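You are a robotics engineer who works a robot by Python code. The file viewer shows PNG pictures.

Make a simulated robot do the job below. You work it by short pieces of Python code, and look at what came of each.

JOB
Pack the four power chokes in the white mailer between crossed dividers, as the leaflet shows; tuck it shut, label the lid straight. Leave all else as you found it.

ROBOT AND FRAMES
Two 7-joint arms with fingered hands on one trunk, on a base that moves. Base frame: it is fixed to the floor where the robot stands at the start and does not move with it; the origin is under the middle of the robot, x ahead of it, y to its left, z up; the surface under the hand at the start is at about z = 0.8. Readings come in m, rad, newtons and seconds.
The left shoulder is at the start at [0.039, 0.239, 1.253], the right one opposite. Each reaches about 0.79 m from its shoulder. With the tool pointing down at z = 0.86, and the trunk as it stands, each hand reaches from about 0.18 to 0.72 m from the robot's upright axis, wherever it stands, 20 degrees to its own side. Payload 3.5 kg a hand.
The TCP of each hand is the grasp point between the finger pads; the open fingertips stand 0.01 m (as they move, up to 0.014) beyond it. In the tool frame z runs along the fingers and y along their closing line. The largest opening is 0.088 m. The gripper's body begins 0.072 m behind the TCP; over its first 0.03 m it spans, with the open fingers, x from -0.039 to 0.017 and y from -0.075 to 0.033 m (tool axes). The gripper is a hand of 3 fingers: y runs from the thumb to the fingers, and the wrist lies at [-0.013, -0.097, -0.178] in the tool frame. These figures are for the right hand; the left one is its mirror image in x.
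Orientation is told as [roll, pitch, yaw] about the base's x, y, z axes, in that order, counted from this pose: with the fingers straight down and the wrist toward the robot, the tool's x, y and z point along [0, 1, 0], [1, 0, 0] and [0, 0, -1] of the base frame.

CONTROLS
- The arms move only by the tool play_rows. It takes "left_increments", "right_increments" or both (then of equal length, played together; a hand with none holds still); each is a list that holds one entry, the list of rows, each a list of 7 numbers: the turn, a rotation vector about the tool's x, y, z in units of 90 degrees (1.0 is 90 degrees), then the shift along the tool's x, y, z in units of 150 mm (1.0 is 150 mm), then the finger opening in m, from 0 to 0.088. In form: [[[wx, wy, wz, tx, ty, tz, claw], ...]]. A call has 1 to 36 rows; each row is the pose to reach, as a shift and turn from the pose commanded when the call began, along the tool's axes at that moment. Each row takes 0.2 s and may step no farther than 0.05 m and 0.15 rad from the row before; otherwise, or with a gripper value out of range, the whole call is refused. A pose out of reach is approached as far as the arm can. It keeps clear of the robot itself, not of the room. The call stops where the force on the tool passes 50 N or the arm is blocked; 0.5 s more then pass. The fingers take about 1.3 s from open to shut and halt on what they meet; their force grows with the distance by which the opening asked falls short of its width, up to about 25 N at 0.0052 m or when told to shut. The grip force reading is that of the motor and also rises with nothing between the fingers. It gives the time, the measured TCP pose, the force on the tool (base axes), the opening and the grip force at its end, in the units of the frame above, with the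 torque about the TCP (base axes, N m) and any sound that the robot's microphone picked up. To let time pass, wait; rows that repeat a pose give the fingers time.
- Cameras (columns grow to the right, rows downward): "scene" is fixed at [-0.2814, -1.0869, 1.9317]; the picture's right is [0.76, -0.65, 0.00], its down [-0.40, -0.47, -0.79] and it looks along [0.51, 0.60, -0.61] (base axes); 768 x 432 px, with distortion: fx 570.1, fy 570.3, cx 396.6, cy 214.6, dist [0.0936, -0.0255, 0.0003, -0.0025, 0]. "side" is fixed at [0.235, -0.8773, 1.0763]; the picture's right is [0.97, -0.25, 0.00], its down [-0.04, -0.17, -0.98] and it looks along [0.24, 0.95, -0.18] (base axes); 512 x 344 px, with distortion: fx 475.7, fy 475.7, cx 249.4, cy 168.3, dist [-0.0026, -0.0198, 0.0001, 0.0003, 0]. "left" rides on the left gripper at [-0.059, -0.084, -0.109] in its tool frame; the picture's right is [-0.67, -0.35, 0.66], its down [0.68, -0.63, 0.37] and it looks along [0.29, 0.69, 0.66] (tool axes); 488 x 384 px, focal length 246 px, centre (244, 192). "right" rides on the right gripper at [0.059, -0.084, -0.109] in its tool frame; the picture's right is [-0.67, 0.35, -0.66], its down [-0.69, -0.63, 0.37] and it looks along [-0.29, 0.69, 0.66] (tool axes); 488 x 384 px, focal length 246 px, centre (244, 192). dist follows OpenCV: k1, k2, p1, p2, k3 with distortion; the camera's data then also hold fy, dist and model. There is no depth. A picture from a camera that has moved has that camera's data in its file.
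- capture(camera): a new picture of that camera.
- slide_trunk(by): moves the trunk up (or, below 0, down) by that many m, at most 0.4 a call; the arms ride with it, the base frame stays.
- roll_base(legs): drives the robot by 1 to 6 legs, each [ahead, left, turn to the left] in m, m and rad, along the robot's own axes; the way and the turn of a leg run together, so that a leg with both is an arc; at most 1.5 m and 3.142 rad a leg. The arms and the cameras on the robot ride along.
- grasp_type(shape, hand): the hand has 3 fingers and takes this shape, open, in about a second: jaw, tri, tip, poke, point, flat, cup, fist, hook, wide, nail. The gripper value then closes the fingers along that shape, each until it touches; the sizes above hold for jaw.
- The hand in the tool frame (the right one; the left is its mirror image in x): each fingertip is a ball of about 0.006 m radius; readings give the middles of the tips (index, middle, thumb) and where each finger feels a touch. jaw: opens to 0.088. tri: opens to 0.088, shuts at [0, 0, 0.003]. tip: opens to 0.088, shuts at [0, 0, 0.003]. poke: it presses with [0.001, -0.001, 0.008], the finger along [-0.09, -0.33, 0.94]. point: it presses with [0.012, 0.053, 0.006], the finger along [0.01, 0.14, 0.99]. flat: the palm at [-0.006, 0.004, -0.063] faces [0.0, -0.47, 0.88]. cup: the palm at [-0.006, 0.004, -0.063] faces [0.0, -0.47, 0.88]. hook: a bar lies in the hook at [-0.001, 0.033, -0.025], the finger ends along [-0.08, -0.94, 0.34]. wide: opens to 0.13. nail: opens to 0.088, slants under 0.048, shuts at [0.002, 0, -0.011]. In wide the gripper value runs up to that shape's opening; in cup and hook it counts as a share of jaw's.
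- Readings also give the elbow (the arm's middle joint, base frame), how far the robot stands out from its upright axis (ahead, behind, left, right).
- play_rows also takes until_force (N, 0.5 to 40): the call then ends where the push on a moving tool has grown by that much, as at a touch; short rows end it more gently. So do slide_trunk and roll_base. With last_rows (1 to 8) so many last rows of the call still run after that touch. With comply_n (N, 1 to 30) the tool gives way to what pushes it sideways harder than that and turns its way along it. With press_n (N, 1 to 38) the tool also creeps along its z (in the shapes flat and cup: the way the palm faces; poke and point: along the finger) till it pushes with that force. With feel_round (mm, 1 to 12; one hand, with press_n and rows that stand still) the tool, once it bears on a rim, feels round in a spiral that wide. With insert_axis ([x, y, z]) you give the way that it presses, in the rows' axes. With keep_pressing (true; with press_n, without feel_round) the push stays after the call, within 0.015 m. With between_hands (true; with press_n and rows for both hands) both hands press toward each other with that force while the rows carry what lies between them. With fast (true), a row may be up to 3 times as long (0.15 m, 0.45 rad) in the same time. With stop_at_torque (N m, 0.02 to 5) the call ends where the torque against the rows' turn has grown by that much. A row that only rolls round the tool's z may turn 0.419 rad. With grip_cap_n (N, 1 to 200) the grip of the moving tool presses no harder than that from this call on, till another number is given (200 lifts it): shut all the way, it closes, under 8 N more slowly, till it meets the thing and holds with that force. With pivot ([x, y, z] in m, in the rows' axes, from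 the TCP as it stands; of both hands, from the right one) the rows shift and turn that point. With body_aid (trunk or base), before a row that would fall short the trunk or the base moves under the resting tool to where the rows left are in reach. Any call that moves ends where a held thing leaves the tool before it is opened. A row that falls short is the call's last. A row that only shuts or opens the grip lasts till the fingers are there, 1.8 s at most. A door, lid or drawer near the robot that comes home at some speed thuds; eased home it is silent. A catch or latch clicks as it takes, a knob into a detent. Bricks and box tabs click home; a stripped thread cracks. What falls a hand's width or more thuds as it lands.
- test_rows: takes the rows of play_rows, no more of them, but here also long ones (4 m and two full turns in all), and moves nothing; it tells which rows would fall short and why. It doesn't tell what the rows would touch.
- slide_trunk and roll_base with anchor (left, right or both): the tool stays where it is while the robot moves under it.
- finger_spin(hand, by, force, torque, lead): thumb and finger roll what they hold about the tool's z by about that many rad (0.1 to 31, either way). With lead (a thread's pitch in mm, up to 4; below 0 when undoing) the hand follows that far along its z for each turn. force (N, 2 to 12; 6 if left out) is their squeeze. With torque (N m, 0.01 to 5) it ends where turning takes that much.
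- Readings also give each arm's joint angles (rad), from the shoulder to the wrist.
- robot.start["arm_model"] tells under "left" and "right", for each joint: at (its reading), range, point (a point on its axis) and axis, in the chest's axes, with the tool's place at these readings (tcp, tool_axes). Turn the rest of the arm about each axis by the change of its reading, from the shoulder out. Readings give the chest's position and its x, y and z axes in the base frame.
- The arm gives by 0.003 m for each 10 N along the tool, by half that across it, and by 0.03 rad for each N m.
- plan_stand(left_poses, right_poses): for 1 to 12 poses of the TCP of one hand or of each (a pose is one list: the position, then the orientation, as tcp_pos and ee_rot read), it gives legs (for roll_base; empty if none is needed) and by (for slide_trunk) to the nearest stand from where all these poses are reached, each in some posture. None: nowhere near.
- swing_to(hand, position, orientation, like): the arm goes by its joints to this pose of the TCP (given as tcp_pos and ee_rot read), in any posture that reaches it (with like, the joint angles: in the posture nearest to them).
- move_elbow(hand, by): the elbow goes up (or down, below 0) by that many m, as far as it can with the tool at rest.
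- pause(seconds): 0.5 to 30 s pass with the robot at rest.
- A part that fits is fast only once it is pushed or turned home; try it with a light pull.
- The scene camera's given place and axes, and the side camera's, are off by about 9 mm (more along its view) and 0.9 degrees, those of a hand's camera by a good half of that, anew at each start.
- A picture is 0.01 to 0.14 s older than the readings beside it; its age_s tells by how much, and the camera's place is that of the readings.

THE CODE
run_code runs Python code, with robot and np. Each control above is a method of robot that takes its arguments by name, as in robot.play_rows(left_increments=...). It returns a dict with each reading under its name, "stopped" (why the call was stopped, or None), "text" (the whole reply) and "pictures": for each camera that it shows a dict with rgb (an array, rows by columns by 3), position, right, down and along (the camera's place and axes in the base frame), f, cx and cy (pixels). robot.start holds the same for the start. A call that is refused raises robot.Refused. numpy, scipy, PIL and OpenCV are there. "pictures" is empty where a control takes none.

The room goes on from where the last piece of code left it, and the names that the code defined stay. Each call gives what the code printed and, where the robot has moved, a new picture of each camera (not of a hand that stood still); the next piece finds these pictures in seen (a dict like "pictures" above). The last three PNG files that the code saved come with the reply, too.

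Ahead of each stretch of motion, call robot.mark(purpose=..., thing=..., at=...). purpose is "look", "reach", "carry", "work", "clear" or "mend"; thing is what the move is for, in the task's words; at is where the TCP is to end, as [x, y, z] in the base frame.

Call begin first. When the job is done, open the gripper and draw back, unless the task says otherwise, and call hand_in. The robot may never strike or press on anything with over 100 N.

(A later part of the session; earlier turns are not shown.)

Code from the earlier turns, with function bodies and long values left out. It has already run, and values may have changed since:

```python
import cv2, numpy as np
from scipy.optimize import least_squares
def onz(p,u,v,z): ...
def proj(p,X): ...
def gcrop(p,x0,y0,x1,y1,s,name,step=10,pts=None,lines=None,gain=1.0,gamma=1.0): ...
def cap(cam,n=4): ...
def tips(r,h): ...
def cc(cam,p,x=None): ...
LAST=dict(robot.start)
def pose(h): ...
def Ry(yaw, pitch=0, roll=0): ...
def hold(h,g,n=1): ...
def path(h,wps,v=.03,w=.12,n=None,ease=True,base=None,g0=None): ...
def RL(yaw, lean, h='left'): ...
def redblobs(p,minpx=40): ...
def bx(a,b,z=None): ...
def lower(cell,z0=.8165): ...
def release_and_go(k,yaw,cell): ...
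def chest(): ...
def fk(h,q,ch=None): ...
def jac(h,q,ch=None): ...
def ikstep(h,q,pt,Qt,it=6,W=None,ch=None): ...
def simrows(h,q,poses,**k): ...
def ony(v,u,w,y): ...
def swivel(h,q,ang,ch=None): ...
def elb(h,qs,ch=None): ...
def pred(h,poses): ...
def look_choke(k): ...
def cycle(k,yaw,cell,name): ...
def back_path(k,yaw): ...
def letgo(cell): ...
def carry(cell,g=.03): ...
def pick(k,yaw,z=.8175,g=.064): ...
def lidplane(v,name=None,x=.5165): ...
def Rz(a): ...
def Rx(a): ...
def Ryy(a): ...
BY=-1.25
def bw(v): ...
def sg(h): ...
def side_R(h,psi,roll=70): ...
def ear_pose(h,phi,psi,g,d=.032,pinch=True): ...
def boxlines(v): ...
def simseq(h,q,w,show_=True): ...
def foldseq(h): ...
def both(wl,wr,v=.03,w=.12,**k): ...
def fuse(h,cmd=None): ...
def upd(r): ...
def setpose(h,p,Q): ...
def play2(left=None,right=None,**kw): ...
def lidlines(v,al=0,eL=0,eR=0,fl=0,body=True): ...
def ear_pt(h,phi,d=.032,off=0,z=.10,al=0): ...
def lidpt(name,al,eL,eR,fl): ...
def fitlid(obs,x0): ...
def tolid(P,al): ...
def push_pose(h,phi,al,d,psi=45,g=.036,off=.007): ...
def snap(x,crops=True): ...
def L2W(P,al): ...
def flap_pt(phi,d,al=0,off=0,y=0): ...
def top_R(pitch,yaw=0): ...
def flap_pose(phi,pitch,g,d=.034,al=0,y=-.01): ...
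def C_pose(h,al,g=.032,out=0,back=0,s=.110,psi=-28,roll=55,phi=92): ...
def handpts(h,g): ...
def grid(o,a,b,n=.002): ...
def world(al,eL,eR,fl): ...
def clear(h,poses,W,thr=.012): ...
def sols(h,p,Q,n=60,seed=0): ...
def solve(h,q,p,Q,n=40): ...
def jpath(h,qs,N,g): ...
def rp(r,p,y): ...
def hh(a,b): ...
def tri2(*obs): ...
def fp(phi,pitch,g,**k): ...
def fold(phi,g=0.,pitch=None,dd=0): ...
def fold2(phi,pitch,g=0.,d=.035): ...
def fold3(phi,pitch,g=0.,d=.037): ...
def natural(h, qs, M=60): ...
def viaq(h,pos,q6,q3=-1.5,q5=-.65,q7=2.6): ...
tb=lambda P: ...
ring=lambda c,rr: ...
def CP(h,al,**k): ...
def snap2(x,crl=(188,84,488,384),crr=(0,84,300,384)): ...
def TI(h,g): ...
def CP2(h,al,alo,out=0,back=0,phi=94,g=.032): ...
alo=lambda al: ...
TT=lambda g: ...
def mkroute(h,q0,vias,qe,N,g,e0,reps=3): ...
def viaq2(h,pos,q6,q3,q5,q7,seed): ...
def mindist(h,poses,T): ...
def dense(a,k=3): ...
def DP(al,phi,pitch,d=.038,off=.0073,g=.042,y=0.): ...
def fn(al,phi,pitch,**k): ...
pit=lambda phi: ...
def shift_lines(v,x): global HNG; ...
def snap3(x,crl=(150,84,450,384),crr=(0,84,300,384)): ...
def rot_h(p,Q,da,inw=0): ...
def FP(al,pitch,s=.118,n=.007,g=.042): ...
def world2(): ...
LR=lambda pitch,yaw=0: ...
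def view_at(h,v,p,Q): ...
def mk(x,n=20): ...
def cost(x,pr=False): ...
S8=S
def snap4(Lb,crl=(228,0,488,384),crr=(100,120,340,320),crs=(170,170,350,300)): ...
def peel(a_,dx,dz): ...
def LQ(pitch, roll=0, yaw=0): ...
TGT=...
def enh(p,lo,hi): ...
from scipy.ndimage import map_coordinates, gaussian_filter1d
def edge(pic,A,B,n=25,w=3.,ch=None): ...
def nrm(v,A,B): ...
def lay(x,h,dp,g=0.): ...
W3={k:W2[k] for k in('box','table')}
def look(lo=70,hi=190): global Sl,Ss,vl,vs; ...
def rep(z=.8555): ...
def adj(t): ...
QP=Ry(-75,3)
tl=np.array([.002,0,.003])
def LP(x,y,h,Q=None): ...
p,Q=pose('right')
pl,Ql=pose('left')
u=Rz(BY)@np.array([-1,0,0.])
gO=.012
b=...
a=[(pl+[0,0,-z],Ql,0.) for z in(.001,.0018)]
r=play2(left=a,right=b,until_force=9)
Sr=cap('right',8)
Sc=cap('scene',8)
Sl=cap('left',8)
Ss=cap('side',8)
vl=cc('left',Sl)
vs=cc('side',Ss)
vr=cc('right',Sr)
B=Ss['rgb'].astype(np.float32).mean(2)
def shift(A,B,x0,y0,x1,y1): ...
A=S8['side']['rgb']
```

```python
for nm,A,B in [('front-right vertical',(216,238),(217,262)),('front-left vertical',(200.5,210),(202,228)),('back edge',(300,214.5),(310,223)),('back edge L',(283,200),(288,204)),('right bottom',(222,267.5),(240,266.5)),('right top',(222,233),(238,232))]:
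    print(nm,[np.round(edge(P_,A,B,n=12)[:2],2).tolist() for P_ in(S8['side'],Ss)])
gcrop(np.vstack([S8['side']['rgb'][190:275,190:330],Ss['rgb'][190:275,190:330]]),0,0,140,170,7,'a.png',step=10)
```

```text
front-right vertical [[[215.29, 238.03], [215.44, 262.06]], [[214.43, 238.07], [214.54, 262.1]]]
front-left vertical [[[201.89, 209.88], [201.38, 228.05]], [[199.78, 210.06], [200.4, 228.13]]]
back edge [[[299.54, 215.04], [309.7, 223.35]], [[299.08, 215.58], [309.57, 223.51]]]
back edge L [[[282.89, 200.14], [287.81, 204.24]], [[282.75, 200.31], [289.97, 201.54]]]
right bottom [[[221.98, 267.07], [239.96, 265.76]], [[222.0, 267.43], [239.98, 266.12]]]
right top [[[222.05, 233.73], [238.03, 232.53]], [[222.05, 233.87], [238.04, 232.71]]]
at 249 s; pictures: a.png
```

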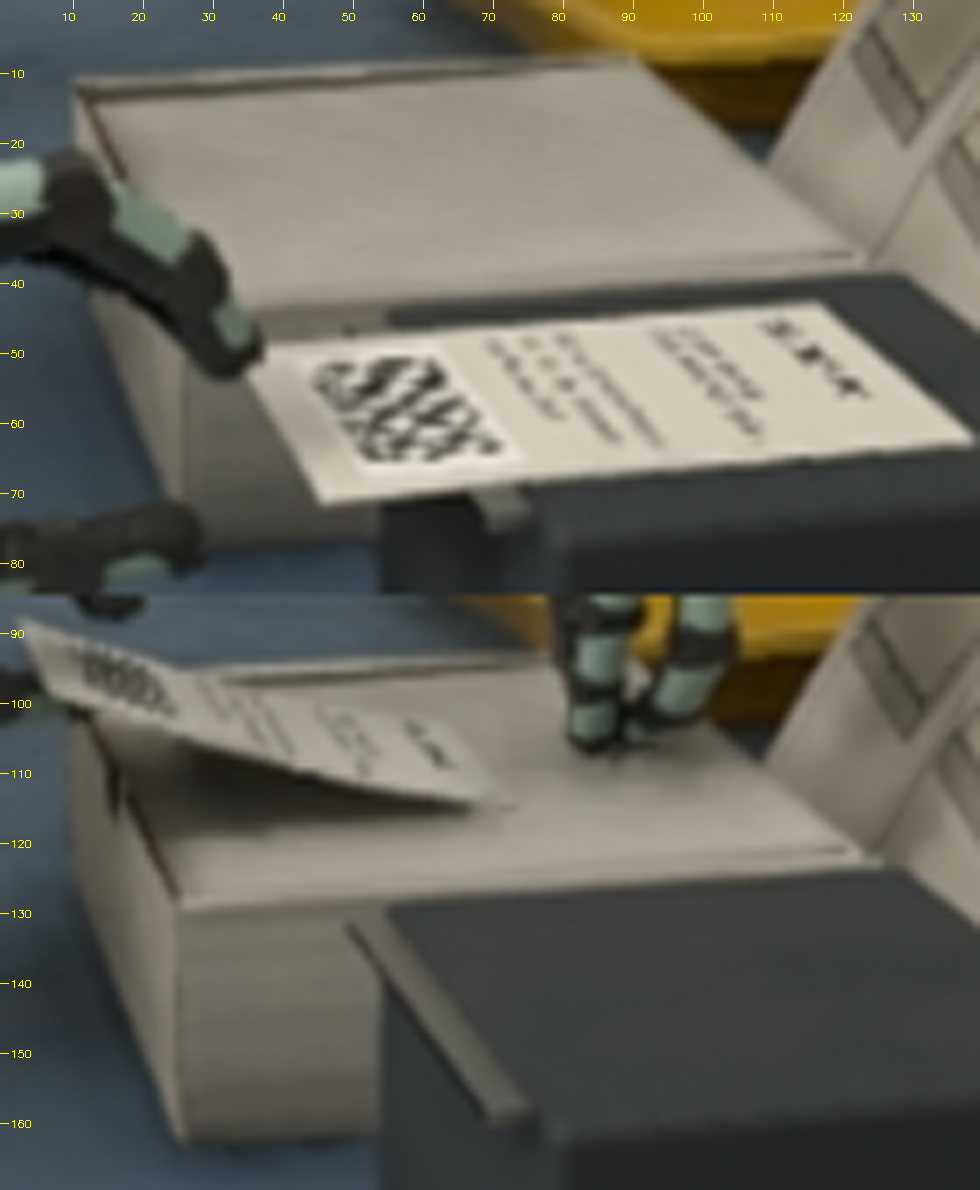

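```python
p,Q=pose('right')
def near_edge(v,pl_,pr2,p,Q,cpt,side=None):
    def f(x):
        A,B=x[:3],x[3:]; r_=[*(proj(v,p+Q@A)[0]-pl_),*(proj(v,p+Q@B)[0]-pr2),(np.linalg.norm(A-B)-.0763)*3000,((A+B)[0]/2-cpt)*500]
        if side: r_+=[*(.5*(proj(side[0],p+Q@A)[0]-side[1])),*(.5*(proj(side[0],p+Q@B)[0]-side[2]))]
        return r_
    s=least_squares(f,[.038,0,-.012,-.038,-.01,-.012]); return s.x.reshape(2,3).round(4),s.fun.round(1)
print(near_edge(vr,(196.3,180.7),(278.5,280),p,Q,0.,(vs,(192,192.5),(196.5,203.5))))
print('farL',tb(onz(vl,334.5,288,.854)),'farR',tb(onz(vl,289,166.5,.854)),'thumb',tb(tips(LAST,'right')[2]))
gcrop(enh(Sl,90,190),270,0,488,310,4,'a.png',step=20)
print({k:v for k,v in robot.start.items() if k not in('pictures','arm_model','text')}.keys())
```

```text
(array([[ 0.0363,  0.0024, -0.0046],
       [-0.0382, -0.0129, -0.01  ]]), array([-0.1, -0.2,  0.1,  0.1, -0.1, -0.5,  0.1,  0.1,  0.2, -0.1]))
farL [-0.0719  0.0339 -0.001 ] farR [-0.0718 -0.0433 -0.001 ] thumb [-0.1696 -0.0056  0.0212]
dict_keys(['stopped', 'time_s', 'left_tcp_pos', 'left_ee_rot', 'left_ft_force', 'left_wrist_torque', 'left_grip_width', 'left_finger_force', 'left_shape', 'left_fingertips', 'left_joint angles', 'left_elbow', 'right_tcp_pos', 'right_ee_rot', 'right_ft_force', 'right_wrist_torque', 'right_grip_width', 'right_finger_force', 'right_shape', 'right_fingertips', 'right_joint angles', 'right_elbow', 'trunk travel left (down, up)', 'robot x, y, heading', 'stands out', 'chest position', 'chest axes'])
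at 249 s; pictures: a.png
```

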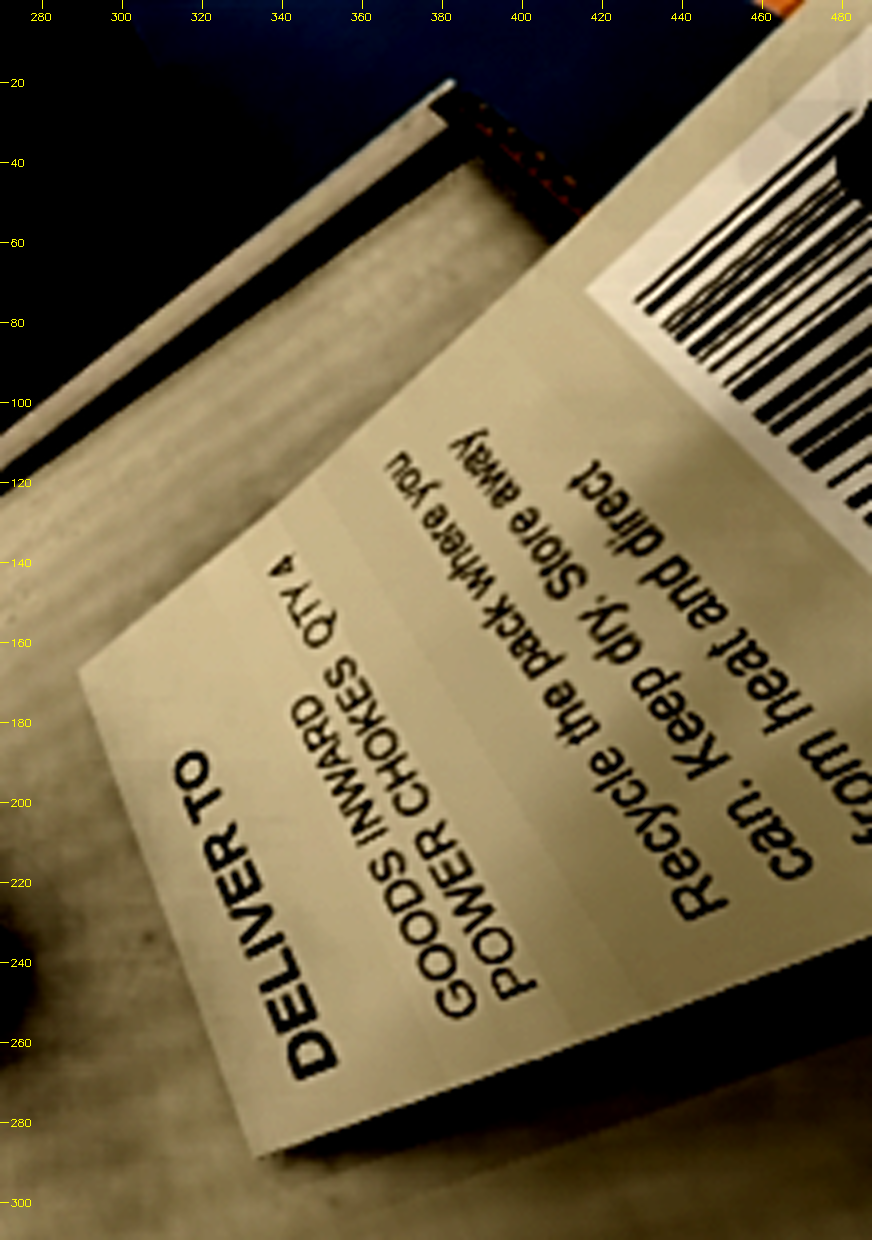

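```python
p,Q=pose('right'); pl,Ql=pose('left')
b=path('right',[(p+Rz(BY)@[.022,.002,-.002],Q,gO),(p+Rz(BY)@[.0475,.004,-.0075],Q,gO)],v=.005)
a=path('left',[(pl+[-.002,.001,.02],Ql,0.)],n=5)
clear('right',b,W3,thr=.012); print(len(b))
robot.mark(purpose='mend',thing='label: slide it back to its place on the lid',at=[float(x) for x in b[-1][0]])
r=play2(left=a,right=b)
def look2(cr=(188,0,488,384),lo=60,hi=190):
    global Sl,Ss,vl,vs
    Sl=cap('left',8); Ss=cap('side',8); vl=cc('left',Sl); vs=cc('side',Ss); T=TGT+[-.0014,0,0]
    gcrop(enh(Sl,lo,hi),*cr,3,'a.png',step=20,lines=[proj(vl,T)]); gcrop(enh(Ss,30,200),190,170,305,240,10,'c.png',step=10,lines=[proj(vs,T)])
look2()
```

```text
right {('thumb', 'box'): (0.0064, 11)}
12
t 251.7 stopped: None
left [ 0.4767 -0.1333  0.8838] [ -0.1   3.  -75. ] F [-0.2, -0.4, -0.3] T [-0.02, -0.02, 0.02] w 0.0 gf 10.0 q [1.316, 0.332, -0.805, 0.923, 1.763, -1.395, -0.269]
right [ 0.3984 -0.1286  0.8816] [-22.6 -64.6  26.5] F [-0.6, -0.2, 0.6] T [0.01, 0.01, 0.01] w 0.0128 gf 0.1 q [0.522, 0.319, -0.983, 1.707, -1.012, -1.157, 1.799]
right_touch: [-, -, [-0.0011, -0.0072, 0.0022]] | left joints allow a turn about the tool's z of: [0.349, -2.269] | right joints allow a turn about the tool's z of: [0.873, -2.793] | stops so far: 1
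at 253 s; pictures: scene, right, left, side, a.png, c.png
```

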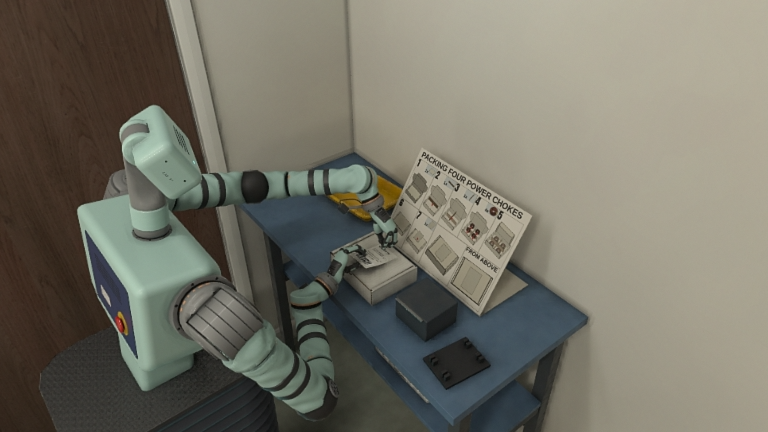

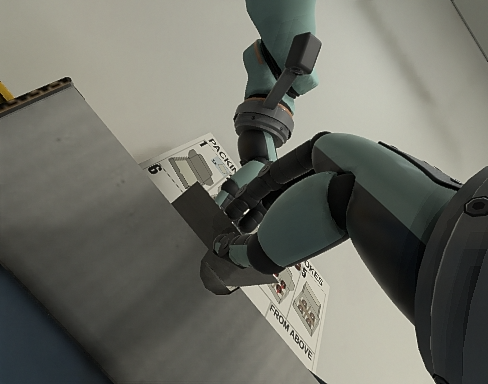

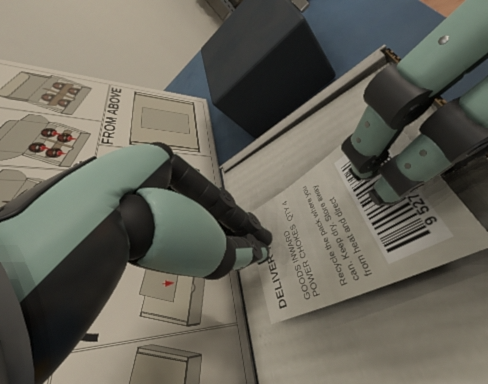

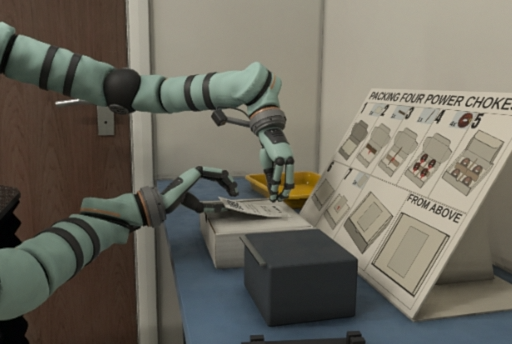

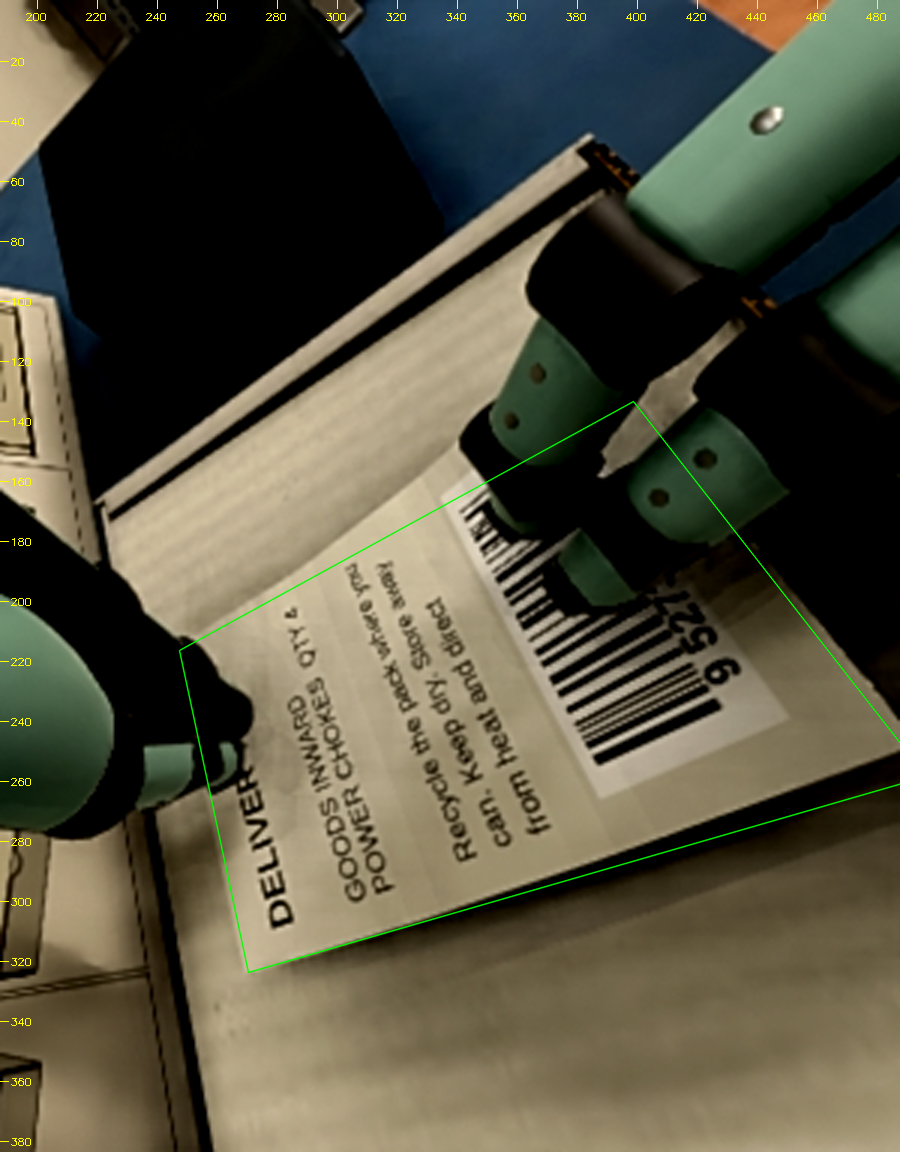

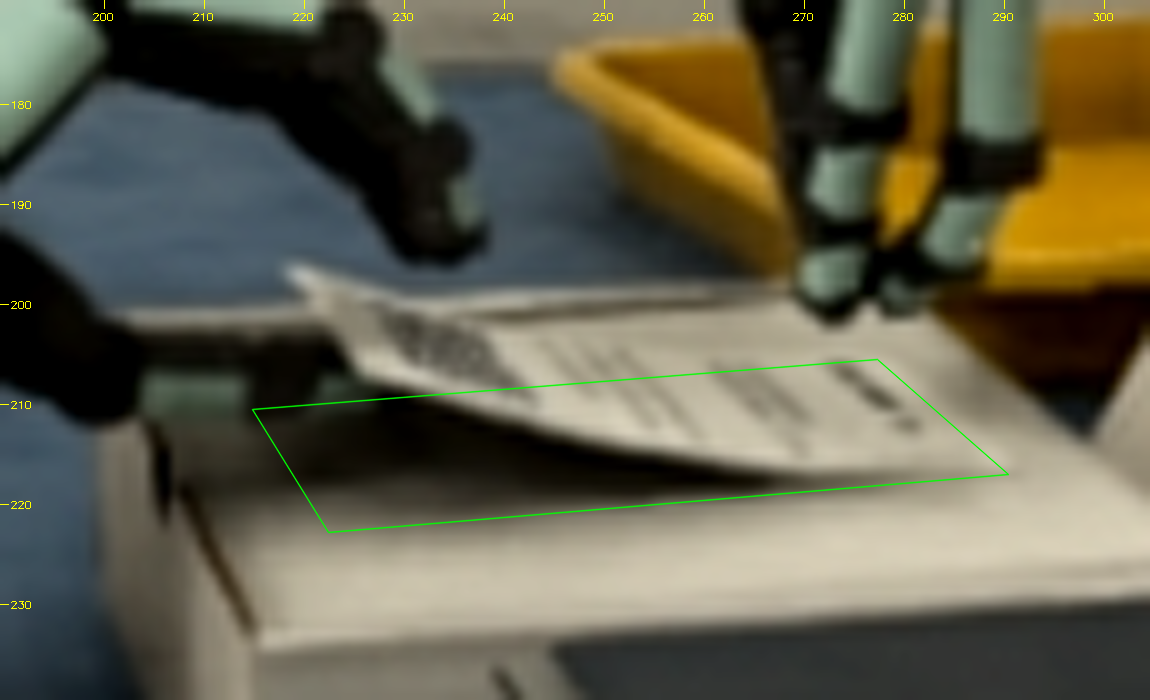

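```python
p,Q=pose('right'); T=tips(LAST,'right'); print('thumb',tb(T[2]),'fingers',tb(T[0]),tb(T[1]))
for uv in[(225,207),(235,210.3),(244,213.3),(256,215.3),(267,216.8),(280,217)]:
    P=ony(vs,*uv,-.1692); print(uv,tb(P))
print('nearL side',tb(ony(vs,218,196,-.093)))
Sr=cap('right',6); vr=cc('right',Sr); gcrop(Sr,160,170,290,305,8,'b.png',step=10,gamma=.6)
for nm,A,B in [('far edge',(268.5,319),(261.5,280)),('patch far',(338,172),(385,262)),('back edge',(241,290),(257,375)),('right outer',(226,162),(375,50)),('right inner',(232,164.5),(372,62))]:
    a_,b_,sd_,k=edge(Sl,A,B,w=2.5); A,B=tb(onz(vl,*a_,.855)),tb(onz(vl,*b_,.855)); d=B-A; print(nm,A[:2],B[:2],round((np.degrees(np.arctan2(d[1],d[0]))+45)%90-45,2),round(sd_,2),k)
print('farL',tb(onz(vl,269,323.5,.855)))
```

```text
thumb [-0.1225 -0.0008  0.0131] fingers [-0.1141  0.0086  0.0347] [-0.1115 -0.0055  0.0371]
(225, 207) [-0.1316 -0.0396  0.0235]
(235, 210.3) [-0.1152 -0.0392  0.0171]
(244, 213.3) [-0.1003 -0.0389  0.0112]
(256, 215.3) [-0.0801 -0.0385  0.0066]
(267, 216.8) [-0.0613 -0.038   0.0028]
(280, 217) [-0.0389 -0.0376  0.0011]
nearL side [-0.1301  0.0367  0.0235]
far edge [-0.0199  0.0347] [-0.0198  0.0107] 0.24 0.08 25
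patch far [-0.0963 -0.0342] [-0.0971  0.0255] 0.77 0.12 25
back edge [-0.0035  0.0122] [-0.004   0.0615] 0.58 0.04 25
right outer [-0.0096 -0.1062] [-0.1548 -0.1055] -0.28 0.12 25
right inner [-0.0166 -0.0965] [-0.1488 -0.0964] -0.04 0.05 25
farL [-0.0201  0.0372  0.    ]
at 256 s; pictures: b.png
```

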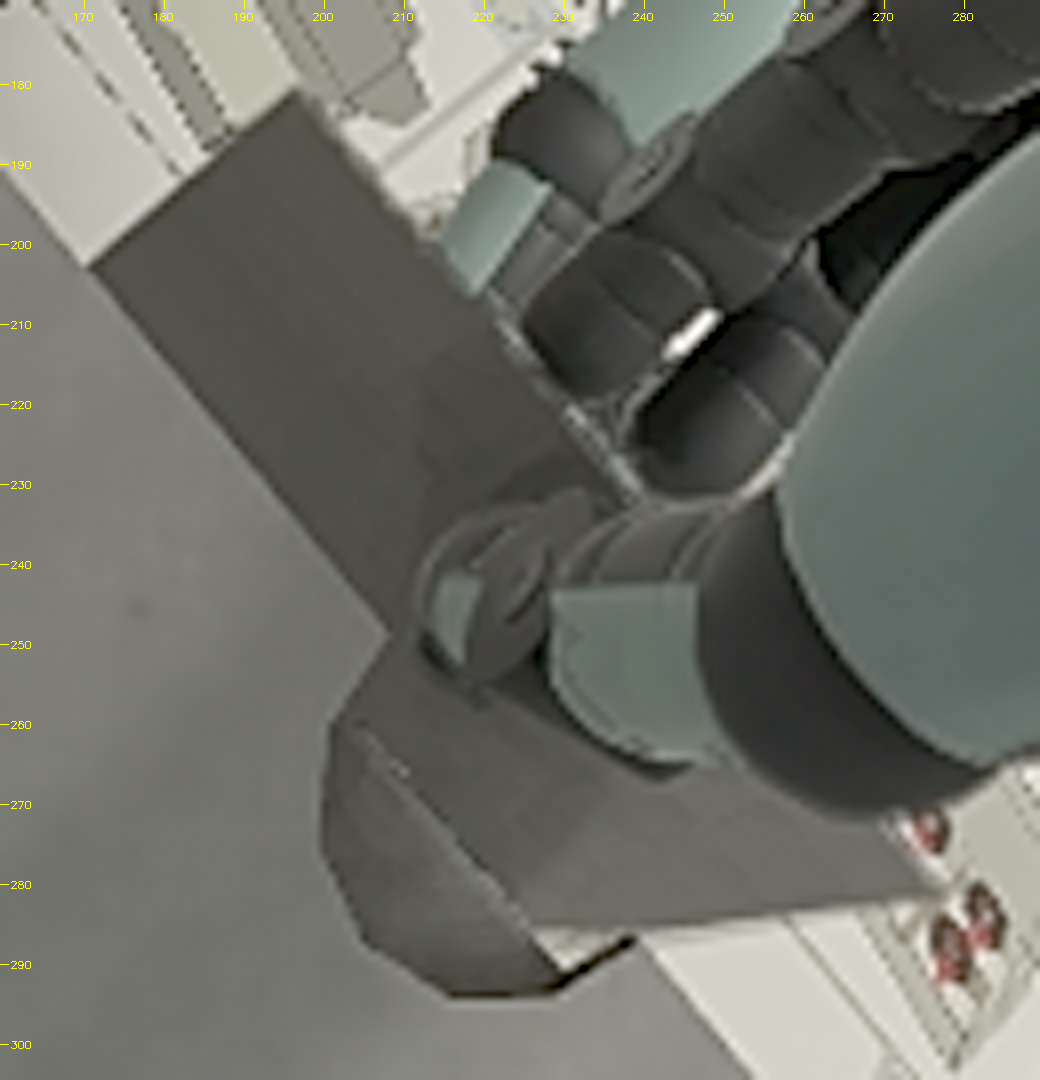

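```python
p,Q=pose('right'); tt=np.array([-.0005,-.013,.003]); cT=p+Q@tt; print(tb(cT))
def TP(dp,dx,dy,dz,g=None):
    Qn=Rz(BY)@Ryy(dp)@Rz(-BY)@Q; return cT+Rz(BY)@[dx,dy,dz]-Qn@tt,Qn,gO if g is None else g
b=[TP(15*t,-.0019*t,-.0015*t,-.0022*t) for t in(.08,.25,.45,.65,.82,.95,1)]
clear('right',b,W3,thr=.012); pred('right',b)
for x in(-.07,-.075,-.08): hh([LP(x,-.001,0)],b[-1:]); hh([LP(x,-.001,0,Ry(-75,3,8))],b[-1:])
robot.mark(purpose='mend',thing='label: lay two thirds of it flat',at=[float(x) for x in b[-1][0]])
r=play2(right=b,until_force=5)
look2()
```

```text
[-0.1224 -0.0017  0.0133]
right {('thumb', 'box'): (0.0038, 6)}
pred elbow y -0.417 -0.415 z min 0.878 end [ 0.0633 -0.4145  0.8784] margin [1.67 0.71 1.59 0.69 1.88 1.7  1.22]
hand-hand (np.float64(0.019), 'thumb', 'middle')
hand-hand (np.float64(0.011), 'thumb', 'middle')
hand-hand (np.float64(0.014), 'thumb', 'index')
hand-hand (np.float64(0.007), 'thumb', 'middle')
hand-hand (np.float64(0.009), 'thumb', 'index')
hand-hand (np.float64(0.004), 'thumb', 'middle')
t 257.8 stopped: None
right [ 0.3986 -0.1294  0.8789] [-11.5 -50.9  17.4] F [0.5, 0.5, -0.7] T [0.0, -0.02, 0.02] w 0.0127 gf 0.0 q [0.511, 0.298, -0.885, 1.84, -0.592, -1.159, 1.466]
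right_touch: [-, -, [-0.0018, -0.0075, -0.0015]] | right joints allow a turn about the tool's z of: [0.698, -2.443] | stops so far: 1
at 259 s; pictures: scene, right, side, a.png, c.png
```

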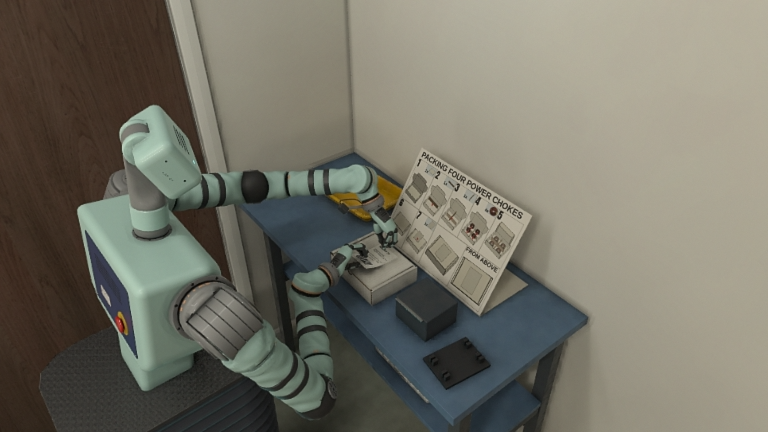

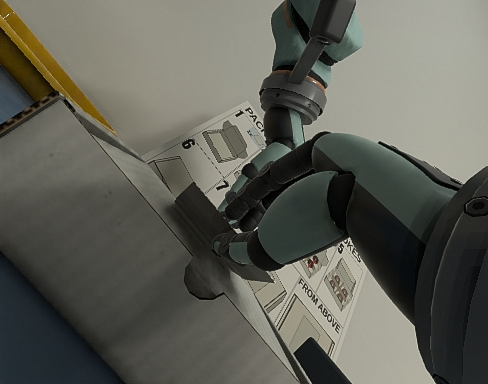

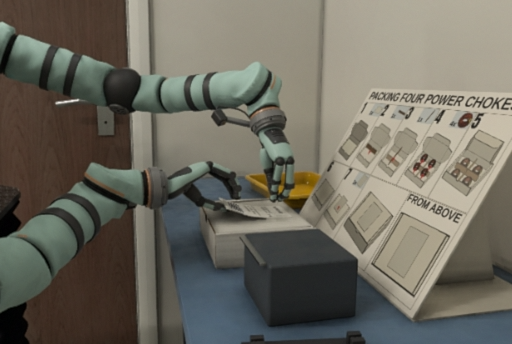

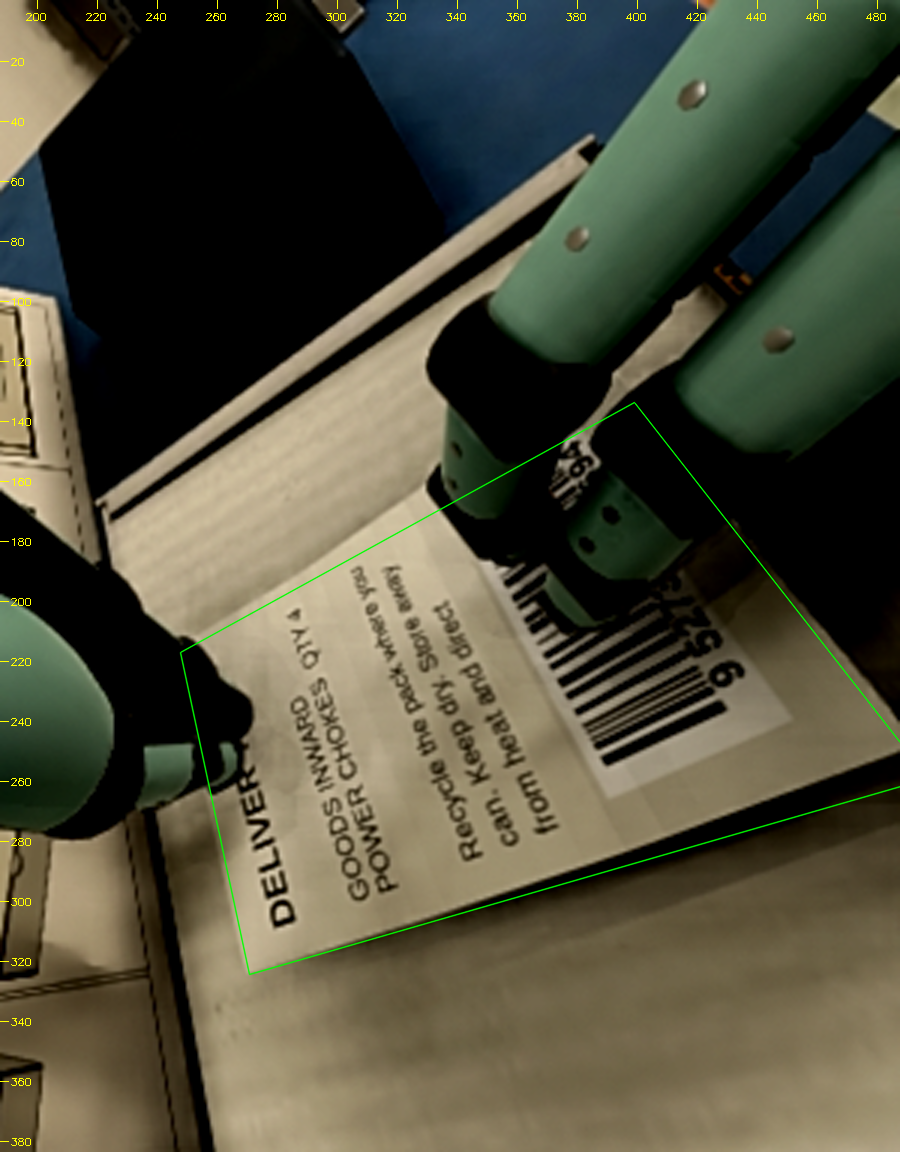

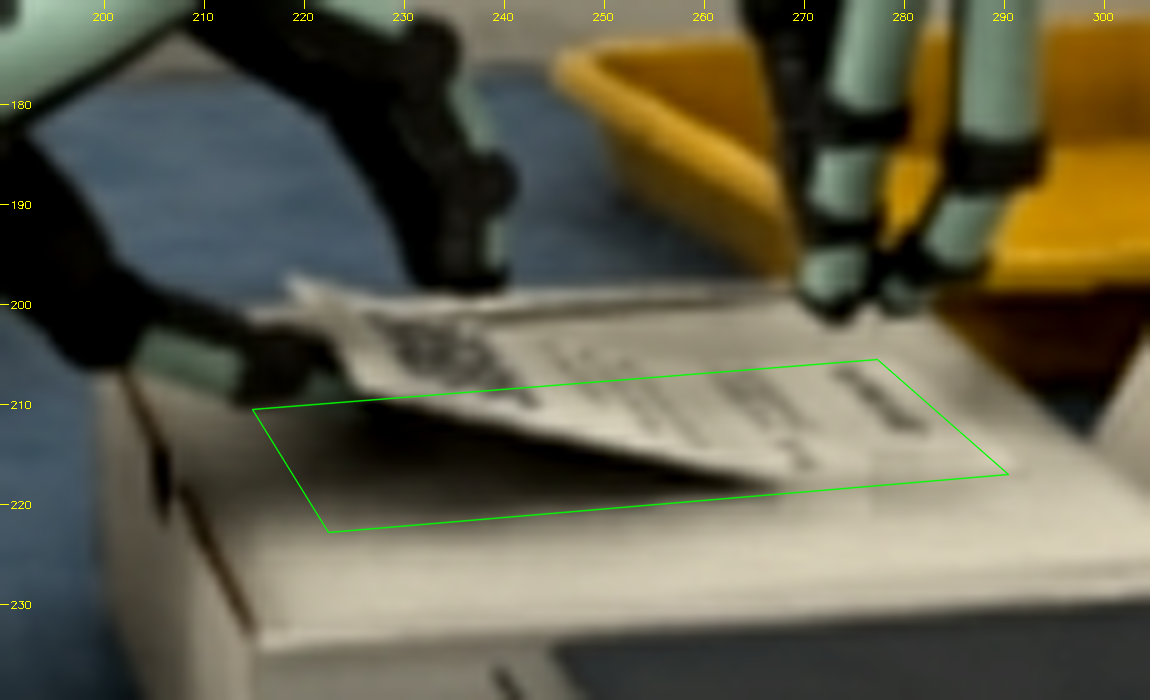

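```python
def meas(Sl,vl,items,z=.855,w=2.5):
    o={}
    for nm,A,B in items:
        a_,b_,sd_,k=edge(Sl,A,B,w=w); A,B=tb(onz(vl,*a_,z)),tb(onz(vl,*b_,z)); d=B-A; o[nm]=(A,B); print(nm,A[:2],B[:2],round((np.degrees(np.arctan2(d[1],d[0]))+45)%90-45,2),round(sd_,2),k)
    return o
it=[('far edge',(269,319),(262,280)),('label left',(274,322),(320,309)),('label right',(258,209.5),(283,196)),('back edge',(241,290),(257,375)),('back edge2',(222,172),(224,186)),('right outer',(226,162),(375,50)),('right inner',(232,164.5),(372,62))]
meas(Sl,vl,it); print('FR',tb(onz(vl,385.5,44.5,.855)),'BR',tb(onz(vl,219.5,166.5,.855)))
for uv in[(225,208.3),(235,210.8),(244,212.6),(256,215.6),(267,218.3)]: print(uv,tb(ony(vs,*uv,-.1692)))
gcrop(Sl,205,150,345,340,6,'a.png',step=10,gamma=1.2); Sc=cap('scene',10); gcrop(enh(Sc,60,200),325,225,425,305,11,'b.png',step=10,lines=[proj(cc('scene',Sc),TGT+[-.0014,0,0])])
print(LAST['right_ft_force'])
```

```text
far edge [-0.0199  0.0345] [-0.02    0.0104] -0.24 0.1 25
label left [-0.0238  0.0373] [-0.0553  0.0371] 0.36 0.06 25
label right [-0.0316 -0.0412] [-0.0549 -0.0412] 0.0 0.06 25
back edge [-0.0036  0.0119] [-0.0041  0.0612] 0.58 0.05 25
back edge2 [-0.0026 -0.0978] [-0.0028 -0.0809] 0.68 0.06 25
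right outer [-0.0096 -0.1061] [-0.1547 -0.1054] -0.28 0.11 25
right inner [-0.0166 -0.0965] [-0.1487 -0.0966] 0.04 0.05 25
FR [-0.161  -0.1045  0.    ] BR [-0.001 -0.106  0.   ]
(225, 208.3) [-0.1316 -0.0396  0.0214]
(235, 210.8) [-0.1152 -0.0392  0.0163]
(244, 212.6) [-0.1003 -0.0389  0.0124]
(256, 215.6) [-0.0801 -0.0385  0.0061]
(267, 218.3) [-0.0613 -0.038   0.0003]
[0.5, 0.5, -0.7]
at 262 s; pictures: a.png, b.png
```

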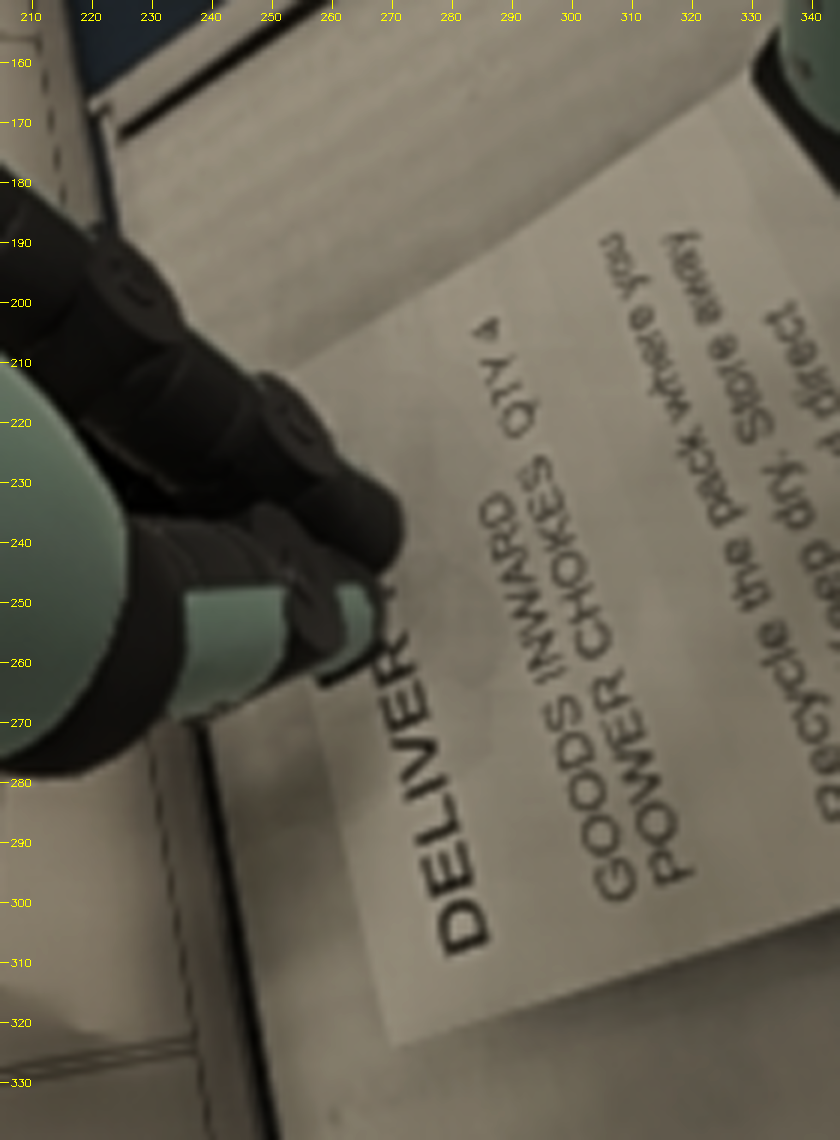

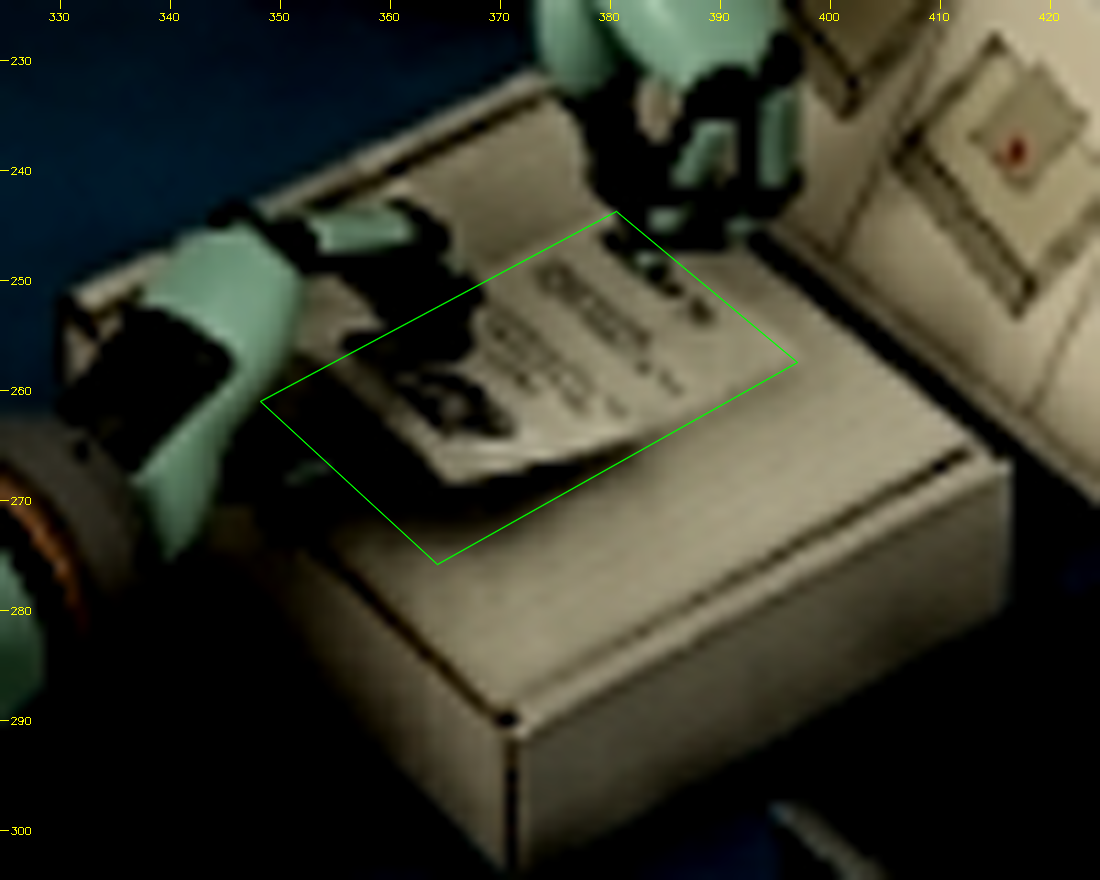

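```python
p,Q=pose('right'); cT=p+Q@tt; print(tb(cT))
b=[TP(0,.0055*t,0,-.0012*t) for t in(.1,.3,.5,.7,.88,1)]
a=path('left',[LP(-.040,-.0015,.005)],n=6); hh(a,b); hh([LP(-.072,-.0015,0)],b[-1:])
robot.mark(purpose='mend',thing='label: lay its middle third down',at=[float(x) for x in b[-1][0]])
r=play2(left=a,right=b,until_force=5)
look2()
Sr=cap('right',6); gcrop(Sr,150,160,300,305,7,'b.png',step=10,gamma=.6)
```

```text
[-0.1247 -0.0028  0.0115]
hand-hand (np.float64(0.04), 'thumb', 'middle')
hand-hand (np.float64(0.012), 'thumb', 'index')
t 263.8 stopped: None
left [ 0.4763 -0.133   0.868 ] [ -0.1   3.  -75. ] F [-0.3, 0.0, 0.2] T [-0.02, 0.03, 0.03] w 0.0 gf 10.0 q [1.297, 0.314, -0.806, 0.897, 1.745, -1.367, -0.302]
right [ 0.4041 -0.1301  0.8766] [-11.5 -51.   17.2] F [0.2, 1.1, 0.8] T [0.04, 0.03, 0.03] w 0.0153 gf 0.0 q [0.532, 0.304, -0.89, 1.817, -0.585, -1.157, 1.487]
left joints allow a turn about the tool's z of: [0.349, -2.269] | right joints allow a turn about the tool's z of: [0.698, -2.443] | stops so far: 1
at 267 s; pictures: scene, right, left, side, a.png, c.png, b.png
```

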